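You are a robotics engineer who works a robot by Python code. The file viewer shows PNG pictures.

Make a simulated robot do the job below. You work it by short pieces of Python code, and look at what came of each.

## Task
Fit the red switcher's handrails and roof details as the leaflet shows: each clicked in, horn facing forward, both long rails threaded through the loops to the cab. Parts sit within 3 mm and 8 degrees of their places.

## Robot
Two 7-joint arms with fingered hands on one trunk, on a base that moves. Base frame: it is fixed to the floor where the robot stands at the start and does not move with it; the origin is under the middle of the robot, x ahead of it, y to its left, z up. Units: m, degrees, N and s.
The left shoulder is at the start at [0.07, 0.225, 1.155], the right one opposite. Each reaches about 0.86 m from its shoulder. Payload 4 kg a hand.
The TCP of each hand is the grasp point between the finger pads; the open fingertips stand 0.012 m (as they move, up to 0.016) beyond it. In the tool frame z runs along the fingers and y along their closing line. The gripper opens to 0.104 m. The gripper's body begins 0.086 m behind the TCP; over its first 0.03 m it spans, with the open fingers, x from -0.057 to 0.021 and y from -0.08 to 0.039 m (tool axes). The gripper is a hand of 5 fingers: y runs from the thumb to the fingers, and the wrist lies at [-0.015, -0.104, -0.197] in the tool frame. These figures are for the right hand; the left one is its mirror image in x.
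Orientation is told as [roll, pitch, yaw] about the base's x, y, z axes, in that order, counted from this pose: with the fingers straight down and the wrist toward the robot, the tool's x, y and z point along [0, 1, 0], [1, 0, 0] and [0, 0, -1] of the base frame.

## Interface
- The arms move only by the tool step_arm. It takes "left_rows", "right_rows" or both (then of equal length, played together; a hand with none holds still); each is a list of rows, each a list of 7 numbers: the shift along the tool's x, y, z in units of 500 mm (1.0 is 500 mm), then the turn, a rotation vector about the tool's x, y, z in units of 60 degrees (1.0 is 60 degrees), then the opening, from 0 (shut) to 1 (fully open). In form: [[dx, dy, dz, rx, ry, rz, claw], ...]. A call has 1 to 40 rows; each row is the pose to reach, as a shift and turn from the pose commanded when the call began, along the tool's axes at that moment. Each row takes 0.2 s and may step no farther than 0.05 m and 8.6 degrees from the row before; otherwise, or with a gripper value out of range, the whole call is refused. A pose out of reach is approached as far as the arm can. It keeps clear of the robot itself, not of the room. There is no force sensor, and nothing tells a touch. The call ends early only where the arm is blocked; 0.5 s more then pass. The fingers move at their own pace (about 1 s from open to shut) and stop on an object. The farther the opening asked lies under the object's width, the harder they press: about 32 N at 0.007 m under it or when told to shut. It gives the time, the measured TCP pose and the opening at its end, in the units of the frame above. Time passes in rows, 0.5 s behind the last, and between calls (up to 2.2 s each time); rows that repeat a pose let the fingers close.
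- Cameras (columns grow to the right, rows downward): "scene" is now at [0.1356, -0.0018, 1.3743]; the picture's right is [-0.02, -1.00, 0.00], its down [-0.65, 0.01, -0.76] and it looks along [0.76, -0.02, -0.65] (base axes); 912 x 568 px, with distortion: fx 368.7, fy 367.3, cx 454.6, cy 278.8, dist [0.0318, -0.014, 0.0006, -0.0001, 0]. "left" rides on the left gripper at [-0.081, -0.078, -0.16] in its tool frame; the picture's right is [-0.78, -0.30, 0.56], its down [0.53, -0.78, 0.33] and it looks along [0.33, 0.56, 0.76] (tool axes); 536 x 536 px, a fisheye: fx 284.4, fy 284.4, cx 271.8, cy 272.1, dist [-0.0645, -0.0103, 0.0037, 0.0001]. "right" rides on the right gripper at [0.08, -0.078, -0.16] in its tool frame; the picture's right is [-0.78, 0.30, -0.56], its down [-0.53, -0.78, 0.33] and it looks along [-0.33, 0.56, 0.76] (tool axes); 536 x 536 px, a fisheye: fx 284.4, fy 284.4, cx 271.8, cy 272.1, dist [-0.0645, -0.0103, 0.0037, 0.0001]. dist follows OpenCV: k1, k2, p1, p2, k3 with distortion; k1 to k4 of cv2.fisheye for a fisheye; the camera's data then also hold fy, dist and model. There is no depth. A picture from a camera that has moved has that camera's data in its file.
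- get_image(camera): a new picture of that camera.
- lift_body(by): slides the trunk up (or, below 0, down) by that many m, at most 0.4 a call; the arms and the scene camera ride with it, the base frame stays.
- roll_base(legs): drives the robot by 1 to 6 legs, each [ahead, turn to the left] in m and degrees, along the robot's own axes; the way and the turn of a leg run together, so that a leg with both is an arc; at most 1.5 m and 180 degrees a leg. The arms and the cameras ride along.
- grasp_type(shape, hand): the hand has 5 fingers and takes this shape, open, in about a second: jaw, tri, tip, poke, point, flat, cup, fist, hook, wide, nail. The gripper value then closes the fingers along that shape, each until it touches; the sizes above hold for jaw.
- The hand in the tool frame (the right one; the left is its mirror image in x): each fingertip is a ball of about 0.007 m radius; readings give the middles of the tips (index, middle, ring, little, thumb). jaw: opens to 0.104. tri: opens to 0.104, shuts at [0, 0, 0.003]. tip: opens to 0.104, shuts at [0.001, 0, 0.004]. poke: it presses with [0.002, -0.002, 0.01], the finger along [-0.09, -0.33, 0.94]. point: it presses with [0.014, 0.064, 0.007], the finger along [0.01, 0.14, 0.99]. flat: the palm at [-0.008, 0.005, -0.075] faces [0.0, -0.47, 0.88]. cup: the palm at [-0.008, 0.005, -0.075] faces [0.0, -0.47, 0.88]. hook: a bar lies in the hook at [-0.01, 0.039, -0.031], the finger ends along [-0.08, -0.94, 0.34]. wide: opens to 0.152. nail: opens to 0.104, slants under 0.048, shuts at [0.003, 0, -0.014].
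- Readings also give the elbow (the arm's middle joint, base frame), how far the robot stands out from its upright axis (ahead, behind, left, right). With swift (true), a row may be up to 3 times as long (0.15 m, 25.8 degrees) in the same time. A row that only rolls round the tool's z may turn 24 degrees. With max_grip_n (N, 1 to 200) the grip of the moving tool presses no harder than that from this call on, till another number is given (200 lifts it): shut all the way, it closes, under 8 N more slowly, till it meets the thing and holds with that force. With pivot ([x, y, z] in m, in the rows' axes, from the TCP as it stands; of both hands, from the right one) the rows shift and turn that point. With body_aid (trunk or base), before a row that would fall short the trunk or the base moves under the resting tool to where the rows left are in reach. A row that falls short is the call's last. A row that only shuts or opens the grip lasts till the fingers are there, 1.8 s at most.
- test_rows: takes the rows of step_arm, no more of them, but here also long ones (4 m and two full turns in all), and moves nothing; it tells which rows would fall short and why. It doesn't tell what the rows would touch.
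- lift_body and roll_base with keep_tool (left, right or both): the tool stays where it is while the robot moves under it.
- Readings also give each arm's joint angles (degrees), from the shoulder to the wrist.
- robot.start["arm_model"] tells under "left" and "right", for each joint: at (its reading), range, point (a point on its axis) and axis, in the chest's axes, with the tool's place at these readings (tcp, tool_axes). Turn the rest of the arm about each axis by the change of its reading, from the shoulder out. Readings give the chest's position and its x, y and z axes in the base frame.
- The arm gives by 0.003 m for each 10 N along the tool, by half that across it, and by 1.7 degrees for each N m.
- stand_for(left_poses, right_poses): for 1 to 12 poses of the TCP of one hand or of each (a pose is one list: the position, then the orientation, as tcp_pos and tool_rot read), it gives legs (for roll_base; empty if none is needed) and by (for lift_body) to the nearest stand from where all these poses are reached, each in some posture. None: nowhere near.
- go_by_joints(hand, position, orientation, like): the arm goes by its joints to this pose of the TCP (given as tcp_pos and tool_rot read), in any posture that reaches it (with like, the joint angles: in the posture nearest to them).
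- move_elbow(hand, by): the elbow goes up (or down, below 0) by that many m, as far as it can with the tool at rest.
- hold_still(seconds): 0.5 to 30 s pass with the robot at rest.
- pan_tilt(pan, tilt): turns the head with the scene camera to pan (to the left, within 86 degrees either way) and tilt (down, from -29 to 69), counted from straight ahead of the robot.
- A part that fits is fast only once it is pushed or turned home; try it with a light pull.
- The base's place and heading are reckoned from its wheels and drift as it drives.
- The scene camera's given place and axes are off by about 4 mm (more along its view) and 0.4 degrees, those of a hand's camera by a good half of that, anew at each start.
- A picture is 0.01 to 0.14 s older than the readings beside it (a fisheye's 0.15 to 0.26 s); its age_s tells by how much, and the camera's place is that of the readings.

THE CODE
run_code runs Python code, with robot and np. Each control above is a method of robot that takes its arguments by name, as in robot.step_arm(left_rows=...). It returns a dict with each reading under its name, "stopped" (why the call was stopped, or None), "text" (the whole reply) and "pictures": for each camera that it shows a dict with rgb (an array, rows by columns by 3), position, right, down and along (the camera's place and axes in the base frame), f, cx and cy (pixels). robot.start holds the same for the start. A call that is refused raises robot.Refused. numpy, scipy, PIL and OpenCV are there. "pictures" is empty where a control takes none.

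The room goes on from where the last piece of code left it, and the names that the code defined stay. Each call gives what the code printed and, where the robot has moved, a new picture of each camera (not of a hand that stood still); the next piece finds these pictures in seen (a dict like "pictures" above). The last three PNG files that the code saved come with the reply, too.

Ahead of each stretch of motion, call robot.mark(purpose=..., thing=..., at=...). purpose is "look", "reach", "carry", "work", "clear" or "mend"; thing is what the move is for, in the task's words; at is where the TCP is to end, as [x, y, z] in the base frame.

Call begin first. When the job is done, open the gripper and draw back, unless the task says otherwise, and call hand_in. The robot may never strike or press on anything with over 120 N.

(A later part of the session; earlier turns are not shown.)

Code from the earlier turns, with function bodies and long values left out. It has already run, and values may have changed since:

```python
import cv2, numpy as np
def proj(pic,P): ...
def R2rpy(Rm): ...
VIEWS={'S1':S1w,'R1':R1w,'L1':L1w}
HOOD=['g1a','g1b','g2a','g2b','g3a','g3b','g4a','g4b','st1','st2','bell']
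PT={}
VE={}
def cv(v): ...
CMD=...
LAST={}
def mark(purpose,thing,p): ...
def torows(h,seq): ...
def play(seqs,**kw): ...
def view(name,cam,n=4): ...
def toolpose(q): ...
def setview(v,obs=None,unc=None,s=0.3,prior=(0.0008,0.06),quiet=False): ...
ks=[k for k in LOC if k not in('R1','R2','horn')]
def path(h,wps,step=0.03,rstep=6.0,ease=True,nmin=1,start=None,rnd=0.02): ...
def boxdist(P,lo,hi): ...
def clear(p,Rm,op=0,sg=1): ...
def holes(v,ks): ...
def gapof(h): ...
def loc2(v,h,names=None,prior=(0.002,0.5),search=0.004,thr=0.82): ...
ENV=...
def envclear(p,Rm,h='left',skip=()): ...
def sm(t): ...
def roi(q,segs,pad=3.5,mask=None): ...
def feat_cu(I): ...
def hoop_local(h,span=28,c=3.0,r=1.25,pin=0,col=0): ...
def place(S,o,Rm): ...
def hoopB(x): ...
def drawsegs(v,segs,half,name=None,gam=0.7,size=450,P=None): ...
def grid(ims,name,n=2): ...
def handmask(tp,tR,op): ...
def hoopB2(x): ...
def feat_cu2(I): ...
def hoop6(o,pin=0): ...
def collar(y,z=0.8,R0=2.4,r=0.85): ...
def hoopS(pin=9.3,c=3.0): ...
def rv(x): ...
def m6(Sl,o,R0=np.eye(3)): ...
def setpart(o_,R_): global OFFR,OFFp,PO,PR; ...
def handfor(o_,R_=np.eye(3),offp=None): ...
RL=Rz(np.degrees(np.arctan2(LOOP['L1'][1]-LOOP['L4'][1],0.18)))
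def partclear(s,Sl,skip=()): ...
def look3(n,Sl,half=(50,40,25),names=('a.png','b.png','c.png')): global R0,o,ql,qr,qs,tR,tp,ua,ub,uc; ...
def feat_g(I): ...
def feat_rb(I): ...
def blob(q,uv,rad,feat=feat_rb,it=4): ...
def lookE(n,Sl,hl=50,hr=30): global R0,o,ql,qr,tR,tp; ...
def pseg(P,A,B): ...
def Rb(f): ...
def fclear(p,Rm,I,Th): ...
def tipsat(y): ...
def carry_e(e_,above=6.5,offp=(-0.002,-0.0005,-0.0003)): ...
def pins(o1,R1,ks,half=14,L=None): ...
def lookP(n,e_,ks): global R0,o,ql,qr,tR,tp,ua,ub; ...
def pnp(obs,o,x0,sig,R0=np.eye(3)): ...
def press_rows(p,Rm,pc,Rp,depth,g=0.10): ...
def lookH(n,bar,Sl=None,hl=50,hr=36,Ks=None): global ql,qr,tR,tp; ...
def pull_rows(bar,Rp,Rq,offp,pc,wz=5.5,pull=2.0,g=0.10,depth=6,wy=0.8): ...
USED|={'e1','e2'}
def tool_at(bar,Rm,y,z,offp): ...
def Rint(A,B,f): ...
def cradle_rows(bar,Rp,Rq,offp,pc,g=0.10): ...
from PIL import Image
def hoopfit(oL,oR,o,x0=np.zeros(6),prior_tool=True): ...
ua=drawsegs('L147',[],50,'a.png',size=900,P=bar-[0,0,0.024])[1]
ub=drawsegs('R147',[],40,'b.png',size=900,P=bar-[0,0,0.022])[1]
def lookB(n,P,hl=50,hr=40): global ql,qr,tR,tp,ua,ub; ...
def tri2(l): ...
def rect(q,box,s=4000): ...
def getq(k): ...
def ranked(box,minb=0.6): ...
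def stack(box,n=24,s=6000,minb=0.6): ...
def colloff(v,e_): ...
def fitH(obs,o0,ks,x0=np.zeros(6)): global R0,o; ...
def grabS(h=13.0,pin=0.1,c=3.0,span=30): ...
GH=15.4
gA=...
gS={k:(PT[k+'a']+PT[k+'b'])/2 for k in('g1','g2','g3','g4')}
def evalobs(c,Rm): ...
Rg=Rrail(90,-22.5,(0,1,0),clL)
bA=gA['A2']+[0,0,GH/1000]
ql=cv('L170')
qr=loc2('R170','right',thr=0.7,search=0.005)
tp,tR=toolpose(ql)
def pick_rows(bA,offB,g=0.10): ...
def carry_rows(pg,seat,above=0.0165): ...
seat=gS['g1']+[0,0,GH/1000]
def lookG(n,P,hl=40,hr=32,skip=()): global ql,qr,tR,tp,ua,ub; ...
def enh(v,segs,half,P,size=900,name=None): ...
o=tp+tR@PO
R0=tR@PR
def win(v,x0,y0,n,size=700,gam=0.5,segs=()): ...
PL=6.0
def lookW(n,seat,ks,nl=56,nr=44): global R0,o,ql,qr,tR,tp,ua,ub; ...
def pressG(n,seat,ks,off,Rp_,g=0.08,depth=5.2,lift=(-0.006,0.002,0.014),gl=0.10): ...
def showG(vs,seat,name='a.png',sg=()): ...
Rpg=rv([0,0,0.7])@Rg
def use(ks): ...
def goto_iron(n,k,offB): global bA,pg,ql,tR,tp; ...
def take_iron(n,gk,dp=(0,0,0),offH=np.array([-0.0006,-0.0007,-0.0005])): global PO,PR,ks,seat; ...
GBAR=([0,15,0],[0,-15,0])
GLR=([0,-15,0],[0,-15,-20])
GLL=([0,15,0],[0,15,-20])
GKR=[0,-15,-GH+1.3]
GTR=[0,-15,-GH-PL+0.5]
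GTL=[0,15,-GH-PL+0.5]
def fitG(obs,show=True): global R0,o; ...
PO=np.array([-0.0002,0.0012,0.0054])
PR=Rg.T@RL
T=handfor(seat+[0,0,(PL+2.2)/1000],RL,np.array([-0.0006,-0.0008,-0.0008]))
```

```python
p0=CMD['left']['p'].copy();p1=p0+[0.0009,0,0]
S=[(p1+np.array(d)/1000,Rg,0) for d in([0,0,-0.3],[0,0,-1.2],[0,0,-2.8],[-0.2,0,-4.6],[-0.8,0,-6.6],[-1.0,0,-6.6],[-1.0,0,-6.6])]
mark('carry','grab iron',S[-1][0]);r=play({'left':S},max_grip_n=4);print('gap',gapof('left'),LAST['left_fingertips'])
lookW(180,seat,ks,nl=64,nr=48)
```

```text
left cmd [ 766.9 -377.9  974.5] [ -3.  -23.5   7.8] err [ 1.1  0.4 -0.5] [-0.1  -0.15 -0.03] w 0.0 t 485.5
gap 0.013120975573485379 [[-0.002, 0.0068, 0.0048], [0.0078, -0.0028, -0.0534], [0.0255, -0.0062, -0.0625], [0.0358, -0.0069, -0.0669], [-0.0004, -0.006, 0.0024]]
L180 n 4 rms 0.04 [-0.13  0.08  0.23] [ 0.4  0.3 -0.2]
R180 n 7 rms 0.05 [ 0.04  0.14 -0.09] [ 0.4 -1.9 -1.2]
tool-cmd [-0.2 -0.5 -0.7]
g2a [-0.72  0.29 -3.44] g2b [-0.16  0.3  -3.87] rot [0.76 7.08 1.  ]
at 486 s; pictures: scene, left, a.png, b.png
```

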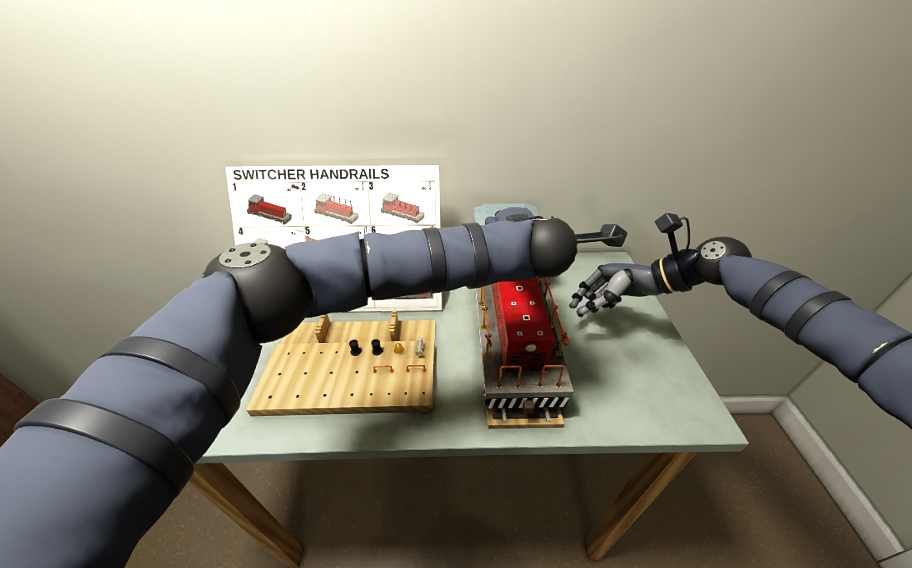

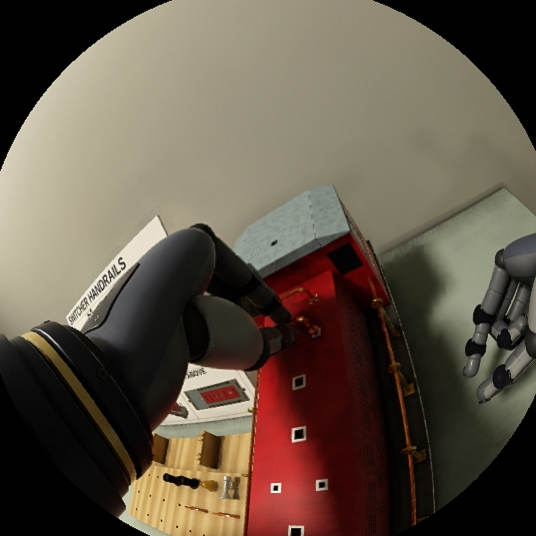

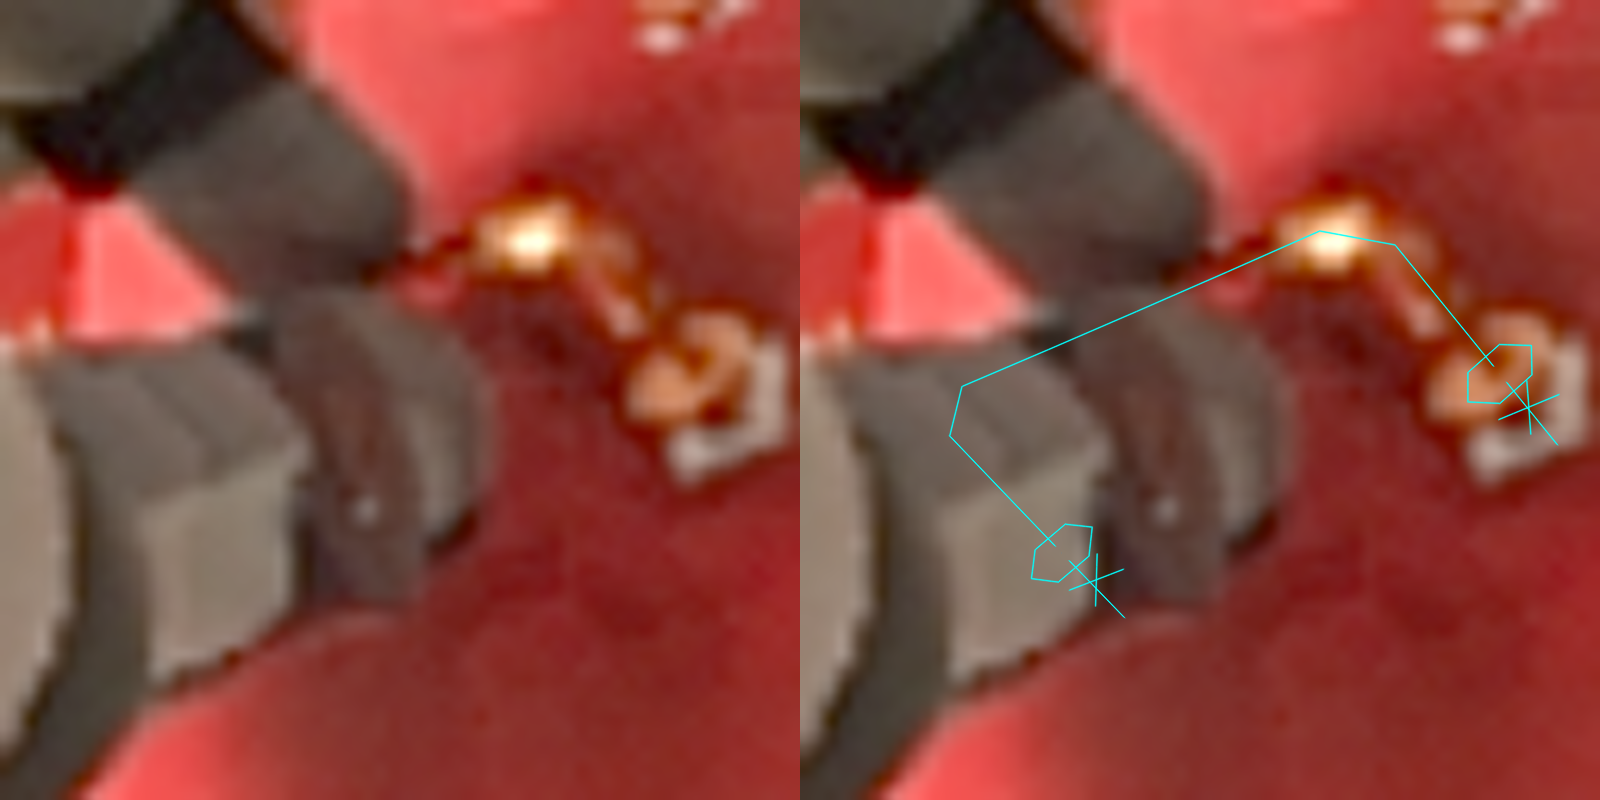

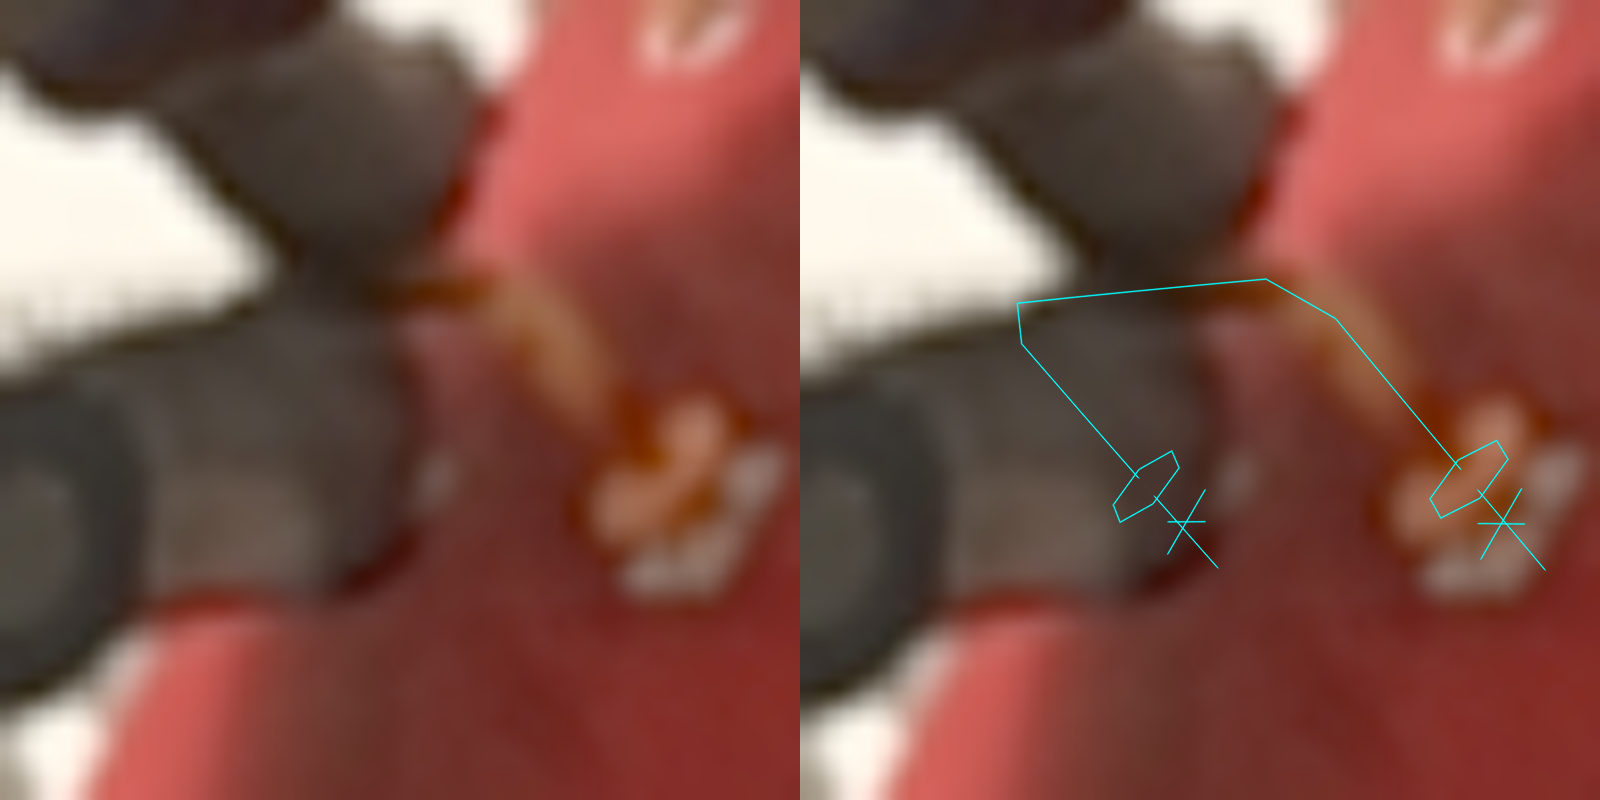

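```python
def pressG(n,seat,ks,off,Rp_,pre=(0,0,0),g=0.08,depth=5.4,lift=(-0.006,0.002,0.014),gl=0.10):
    p0=CMD['left']['p'].copy();Rm=CMD['left']['R'].copy();S=[]
    if np.any(pre): S=[(p0+np.array(pre)*0.0006,Rm,0),(p0+np.array(pre)*0.001,Rm,0)];p0=S[-1][0]
    pc=tool_at(seat,Rp_,1.2,11.5,off);up=pc-Rp_[:,2]*0.001+[0,0,0.0045];s=-Rp_[0,2]*Rp_[2,2];dep=np.array([0.0025*s,0,-depth/1000])
    S+=[(p0,Rm,g),(p0,Rm,g),((p0+up)/2+[-0.0005,0,0],Rint(Rm,Rp_,0.5),g),(up,Rp_,g),(up,Rp_,0),(up,Rp_,0),(pc+[0,0,0.003],Rp_,0),(pc+[0,0,0.001],Rp_,0)]+[(pc+dep*f,Rp_,0) for f in(0.3,0.7,1,1,1)]
    mark('work','grab iron',pc+dep);r=play({'left':S},max_grip_n=4);print('gap',gapof('left'))
    nm=[k for k in HOOD if k not in USED and k not in ks]
    q=loc2('L%d'%n,'left',names=nm,thr=0.75);q2=loc2('R%d'%n,'right',names=nm,thr=0.75);tp_,tR_=toolpose(q);print('tool-cmd',((tp_-CMD['left']['p'])*1000).round(1),'seat in tool',(tR_.T@(seat-tp_)*1000).round(1))
    up=pc+np.array(lift);mark('clear','grab iron',up)
    S=[(pc+dep*0.4,Rp_,0),(pc+[0,0,0.002],Rp_,0),(pc+np.array(lift)*[0.3,0.3,0.6],Rp_,0)]+[(up,Rp_,gl)]*3
    r=play({'left':S});loc2('L%d'%(n+1),'left',names=nm,thr=0.75);loc2('R%d'%(n+1),'right',names=nm,thr=0.75)
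    showG(['L%d'%(n-1),'L%d'%n,'L%d'%(n+1),'R%d'%(n-1),'R%d'%n,'R%d'%(n+1)],seat)
pressG(181,seat,ks,np.array([-0.0006,-0.0006,-0.0006]),Rpg,pre=(-1.8,0,-0.9))
```

```text
left cmd [ 765.4 -377.5  971.8] [ -3.  -23.5   8.5] err [0.5 0.2 4.2] [-0.23 -0.48 -0.32] w 0.0 t 489.7
gap 0.008983317872590282
L181 n 4 rms 0.05 [-0.27  0.04  0.23] [-0.1  0.4  1. ]
R181 n 7 rms 0.06 [0.02 0.04 0.06] [ 1.4 -1.4 -1. ]
tool-cmd [-1.3 -0.8  4.3] seat in tool [-0.6  1.2 11. ]
left cmd [ 758.5 -375.5  991.2] [ -3.  -23.5   8.5] err [-0.2  0.5 -1.3] [-0.01 -0.14 -0.19] w 0.0114 t 491.4
L182 n 5 rms 0.05 [-0.09  0.12  0.08] [ 1.2 -0.3  1.4]
R182 n 7 rms 0.06 [0.13 0.15 0.02] [ 0.7 -0.9 -1. ]
at 491 s; pictures: scene, left, a.png
```

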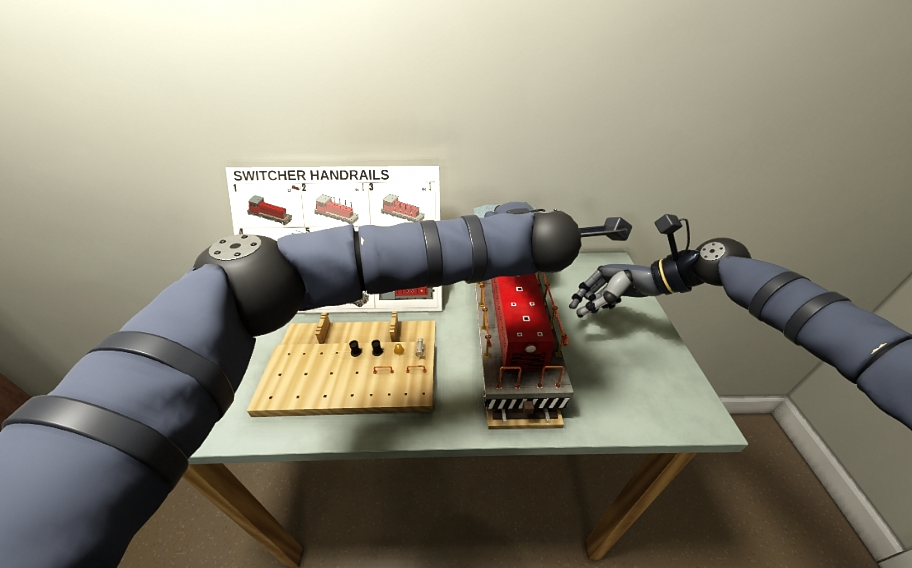

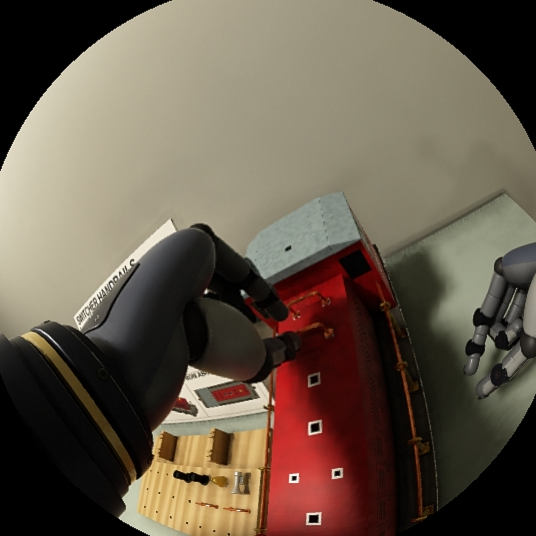

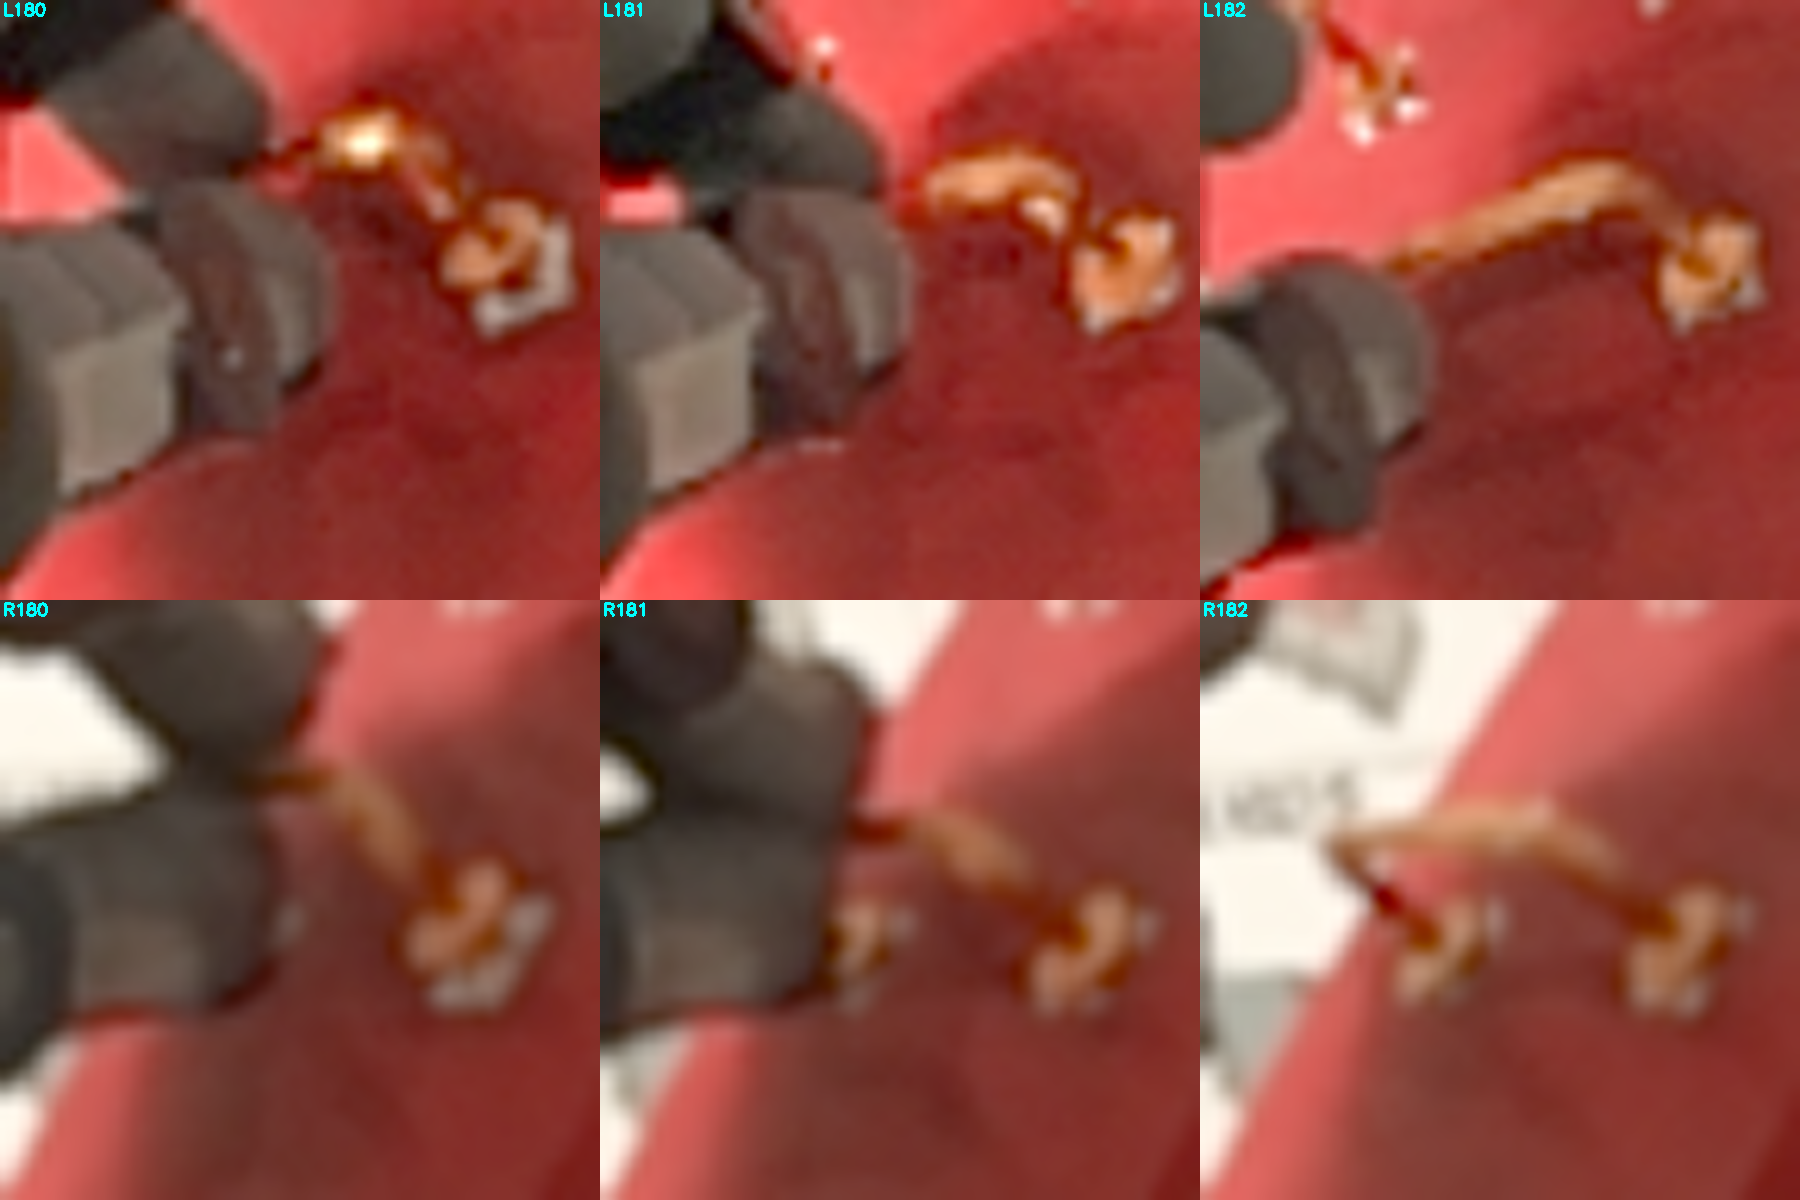

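```python
use(['g2a','g2b']);ENV['g2']=(gS['g2']-[0.004,0.019,0],gS['g2']+[0.004,0.019,0.017])
Ph=np.array([0.674,-0.204,0.828]);best=[]
for k in VIEWS:
    q=getq(k)
    if (Ph-q['position'])@q['along']<0.02: continue
    uv=proj(q,Ph)[0]
    if 25<uv[0]<q['f32'].shape[1]-25 and 25<uv[1]<q['f32'].shape[0]-25:
        d=Ph-q['position'];I=q['f32'][int(uv[1])-20:int(uv[1])+20,int(uv[0])-20:int(uv[0])+20]
        if I.mean()>90: best.append((float(round(np.linalg.norm(d)/q['f']*1000,2)),k,k in VE,(d/np.linalg.norm(d)).round(2).tolist()))
for b in sorted(best)[:45]: print(b)
```

```text
(0.7, 'L117', True, [0.46, -0.32, -0.83])
(0.7, 'L119', True, [0.52, -0.39, -0.76])
(0.73, 'L80', True, [0.14, -0.0, -0.99])
(0.74, 'L118', True, [0.5, -0.37, -0.78])
(0.77, 'L111', True, [0.61, -0.38, -0.69])
(0.78, 'L110', True, [0.61, -0.38, -0.69])
(0.78, 'L120', True, [0.6, -0.39, -0.7])
(0.8, 'L79', True, [0.13, 0.02, -0.99])
(0.82, 'L84', True, [0.07, 0.4, -0.91])
(0.83, 'L112', True, [0.57, -0.35, -0.74])
(0.84, 'L121', True, [0.57, -0.37, -0.74])
(0.89, 'L177', False, [0.85, 0.1, -0.51])
(0.89, 'L178', False, [0.85, 0.1, -0.51])
(0.93, 'L171', False, [0.82, 0.31, -0.48])
(0.94, 'L109', True, [0.7, -0.05, -0.71])
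(0.97, 'L170', False, [0.81, 0.3, -0.51])
(0.98, 'L108', True, [0.73, -0.05, -0.68])
(1.0, 'L49', True, [0.43, -0.51, -0.74])
(1.0, 'L50', False, [0.43, -0.51, -0.74])
(1.05, 'L63', True, [-0.05, 0.37, -0.93])
(1.08, 'L43', True, [0.56, -0.48, -0.68])
(1.09, 'L44', False, [0.56, -0.48, -0.68])
(1.09, 'L60', True, [-0.03, 0.54, -0.84])
(1.09, 'L68', True, [-0.05, 0.51, -0.86])
(1.09, 'L69', True, [-0.06, 0.51, -0.86])
(1.11, 'L61', True, [-0.03, 0.55, -0.83])
(1.11, 'L62', True, [-0.03, 0.55, -0.83])
(1.13, 'L53', True, [0.04, 0.53, -0.84])
(1.14, 'L52', True, [0.04, 0.53, -0.85])
(1.15, 'L36', True, [0.51, -0.57, -0.64])
(1.16, 'L37', False, [0.51, -0.58, -0.64])
(1.16, 'L47', True, [0.24, 0.52, -0.82])
(1.16, 'L48', True, [0.24, 0.52, -0.82])
(1.17, 'L51', True, [0.05, 0.51, -0.86])
(1.17, 'R24', True, [0.25, 0.53, -0.81])
(1.18, 'L46', True, [0.24, 0.51, -0.82])
(1.18, 'R23', True, [0.25, 0.52, -0.82])
(1.19, 'R11', True, [0.52, -0.5, -0.69])
(1.19, 'R22', True, [0.25, 0.52, -0.82])
(1.2, 'L45', True, [0.25, 0.49, -0.83])
(1.2, 'L55', False, [0.37, -0.68, -0.63])
(1.2, 'R21', True, [0.23, 0.51, -0.83])
(1.21, 'L54', True, [0.37, -0.68, -0.63])
(1.22, 'L35', True, [0.49, -0.55, -0.68])
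(1.23, 'R15', True, [0.42, 0.5, -0.76])
at 491 s; pictures: none, as the robot has not moved
```

```python
def crops(vs,P,halfmm,name,size=450,sg=(),cols=4,gam=0.7):
    ims=[];us={}
    for v in vs:
        q=cv(v);h=int(halfmm/1000/np.linalg.norm(P-q['position'])*q['f']);im,us[v]=drawsegs(v,sg,h,size=size,P=P,gam=gam);ims.append(im)
    while len(ims)%cols: ims.append(ims[0]*0)
    Image.fromarray(np.vstack([np.hstack(ims[i:i+cols]) for i in range(0,len(ims),cols)])).save(name);return us
def axes(P,L=0.03): return [(P,P+[0,0,L],0),(P-[0.02,0,0],P+[0.02,0,0],0),(P-[0,0.01,0],P+[0,0.01,0],0)]
Pb=np.array([0.6742,-0.2040,0.8172])
uh=crops(['L117','L119','L80','L111','L84','L177','L171','L109','L49','L63','L68','L100'],Pb+[0,0,0.012],26,'a.png',sg=axes(Pb))
Pk=np.array([0.6742,-0.144,0.8172])
uk=crops(['L117','L111','L177','L164','L109','L49','L84','L68'],Pk+[0,0,0.012],38,'b.png',sg=axes(Pk+[0,0.02,0])+axes(Pk-[0,0.02,0]))
```

```text
at 491 s; pictures: a.png, b.png
```

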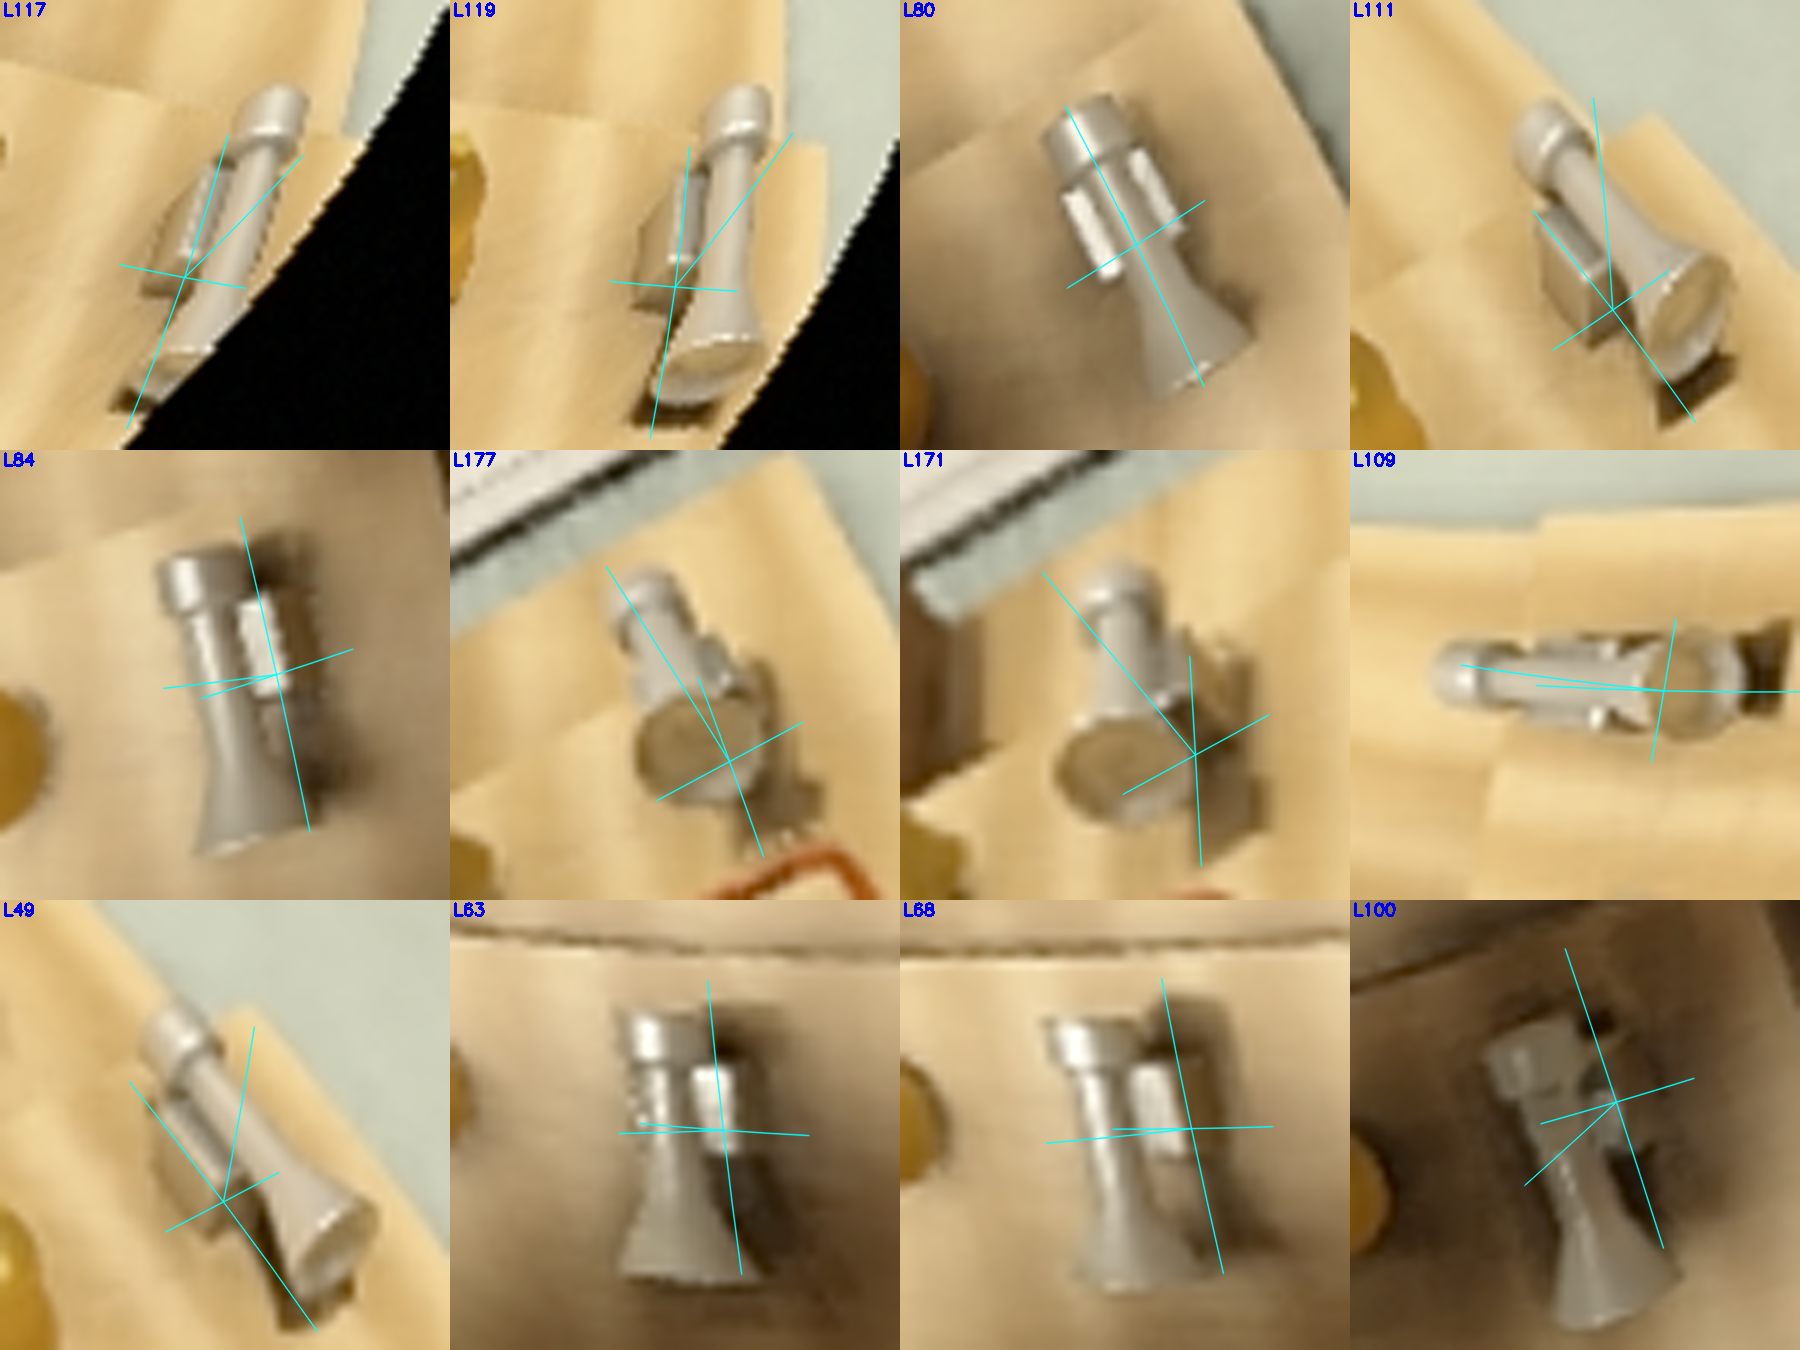

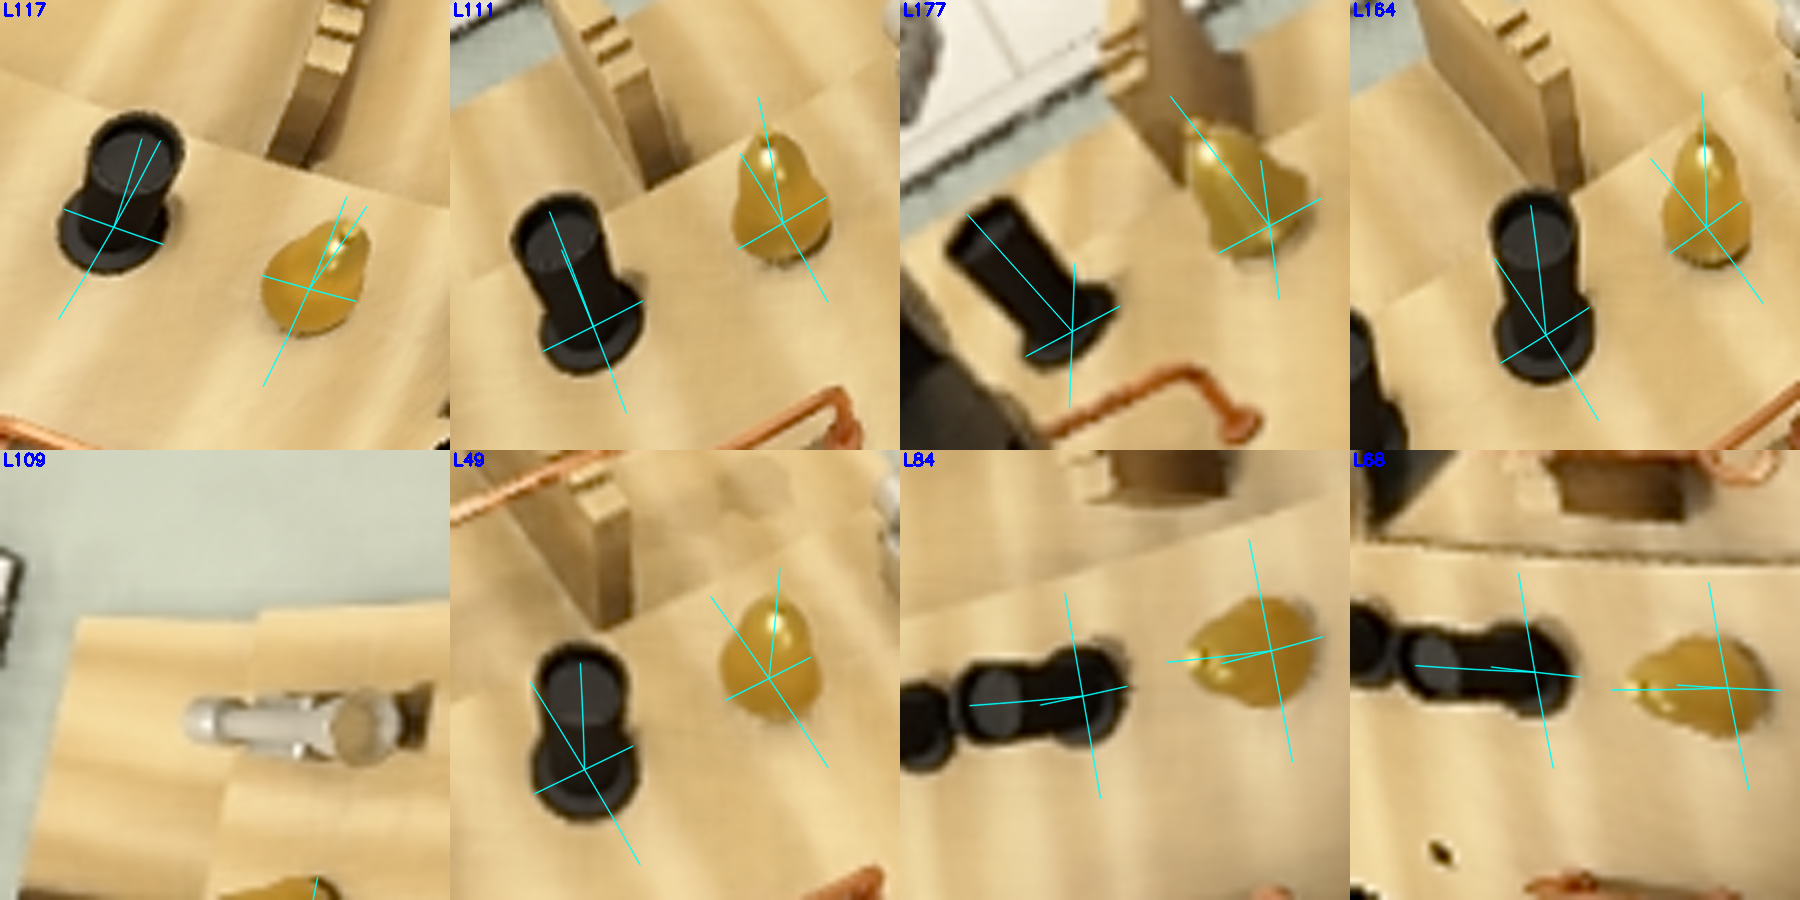

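```python
offB=np.array([-0.0005,-0.0009,-0.0008])
goto_iron(183,'A3',offB)
```

```text
[(18, 'g2'), (28, 'g2'), (38, 'hood'), (45, 'stL'), (49, 'stL'), (70, 'stL'), (95, 'stL'), (85, 'board'), (60, 'board'), (38, 'board'), (20, 'board'), (13, 'board'), (8, 'board')] [[6.0, -24.0, 52.0], [-4.0, -8.0, 30.0], [-5.0, -0.0, 12.0], [-2.0, -0.0, 5.0], [0.0, 0.0, 0.0]]
left cmd [ 625.9 -139.5  838.8] [ -3.  -23.5   7.8] err [ 0.5  0.5 -1.7] [-0.06  0.26 -0.09] w 0.0129 t 495.0
tool-cmd [ 0.1 -0.2 -2.4] bar in tool [-1.5  0.9  4.6]
at 495 s; pictures: scene, left, a.png
```

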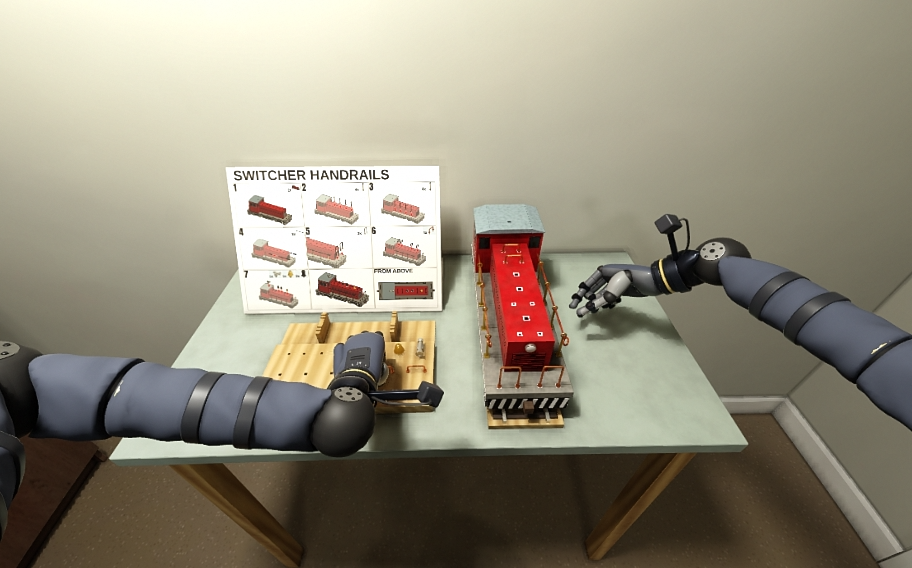

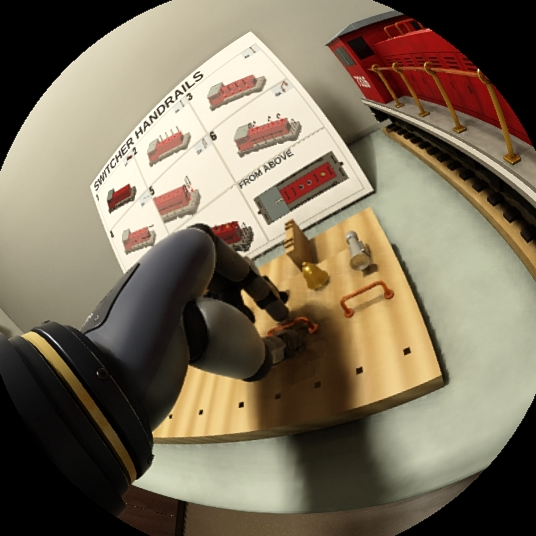

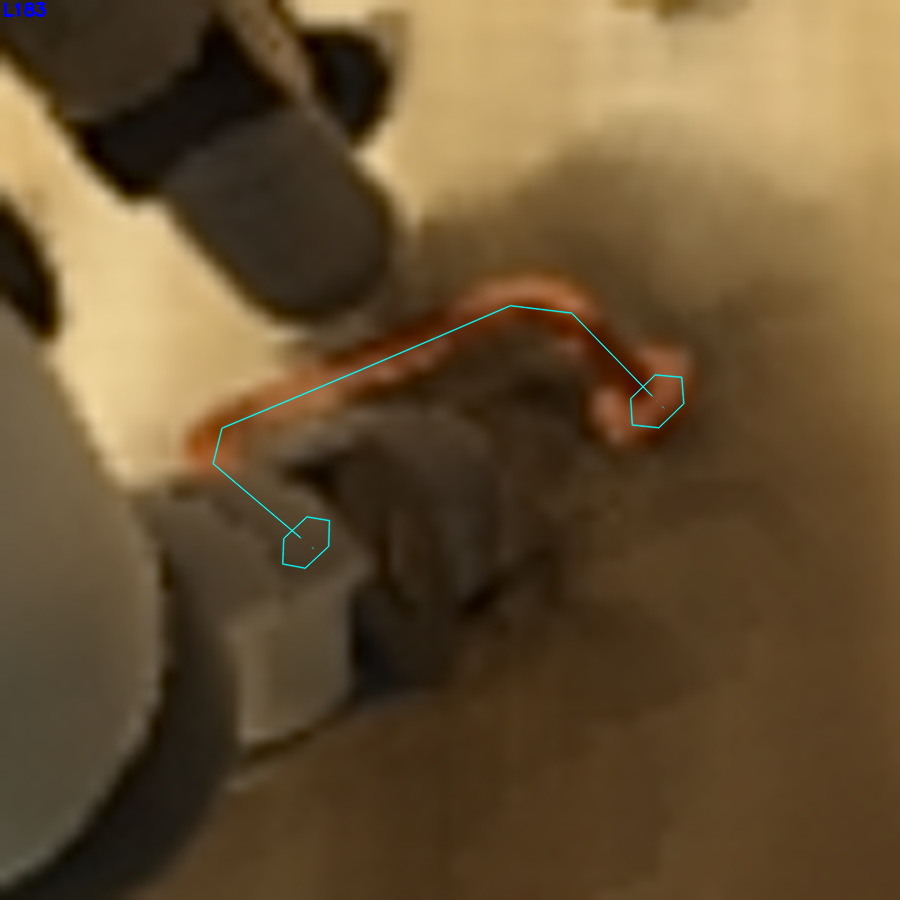

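```python
for k in gA:
    PT['h'+k+'a']=gA[k]+RL@[0,0.015,0];PT['h'+k+'b']=gA[k]-RL@[0,0.015,0]
holes('L183',['h02','h03','hA1b','hA2a','hA2b']);setview('L183',prior=(0.002,0.2));tp,tR=toolpose(cv('L183'));print('tool-cmd',((tp-CMD['left']['p'])*1000).round(1))
w=tR.T@(bA-tp)*1000;print('bar in tool',w.round(1));dp=Rg@(w-[-0.5,1.5,5.8])/1000;dp=np.clip(dp,-0.0015,0.0015);print(dp*1000)
take_iron(184,'g3',dp)
```

```text
h02 [ 0.11 -0.81] h03 [-0.11 -0.7 ] hA1b [-0.97 -0.9 ] hA2a [-1.44 -0.67] hA2b [-1.72 -0.53] 
L183 n 5 rms 0.07 [-0.01 -0.03  0.05] [-1.1 -1.1  0.6]
tool-cmd [-1.  -1.2 -1.7]
bar in tool [-0.6  1.8  5.7]
[ 0.2508 -0.1092  0.2393]
left cmd [ 626.1 -139.6  839. ] [ -3.  -23.5   7.8] err [ 0.1  0.4 -2. ] [-0.06  0.26 -0.09] w 0.0024 t 496.6
gap 0.013888484438555561 [[-0.0021, 0.0064, 0.004], [0.0079, -0.0031, -0.0533], [0.0248, -0.0068, -0.0603], [0.0358, -0.0083, -0.0664], [0.0011, -0.0069, 0.0016]]
PO by reading [-1.3  1.   4.5]
[(41, 0), (53, 11), (73, 31), (99, 56), (110, 80), (82, 71), (60, 43), (55, 39), (42, 26), (38, 24), (28, 14), (21, 7), (17, 3)]
left cmd [ 657.  -377.7  981.1] [ -3.  -23.5   7.8] err [ 0.8 -0.6 -0.1] [ 0.01 -0.24  0.11] w 0.0024 t 500.5
gap 0.013888484438555561 [[-0.0021, 0.0064, 0.004], [0.0079, -0.0031, -0.0533], [0.0243, -0.0058, -0.0626], [0.0382, -0.0065, -0.067], [0.0011, -0.0069, 0.0016]]
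L185 n 5 rms 0.07 [-0.12 -0.    0.07] [ 0.2  0.1 -0. ]
R185 n 5 rms 0.03 [ 0.13  0.23 -0.03] [ 0.4 -0.4 -0.7]
tool-cmd [ 0.5 -1.3 -0.3]
g3a [ 1.09 -0.61  3.82] g3b [ 1.1  -0.61  3.88] rot [-0.11 -0.03 -0.1 ]
at 501 s; pictures: scene, left, c.png, a.png, b.png
```

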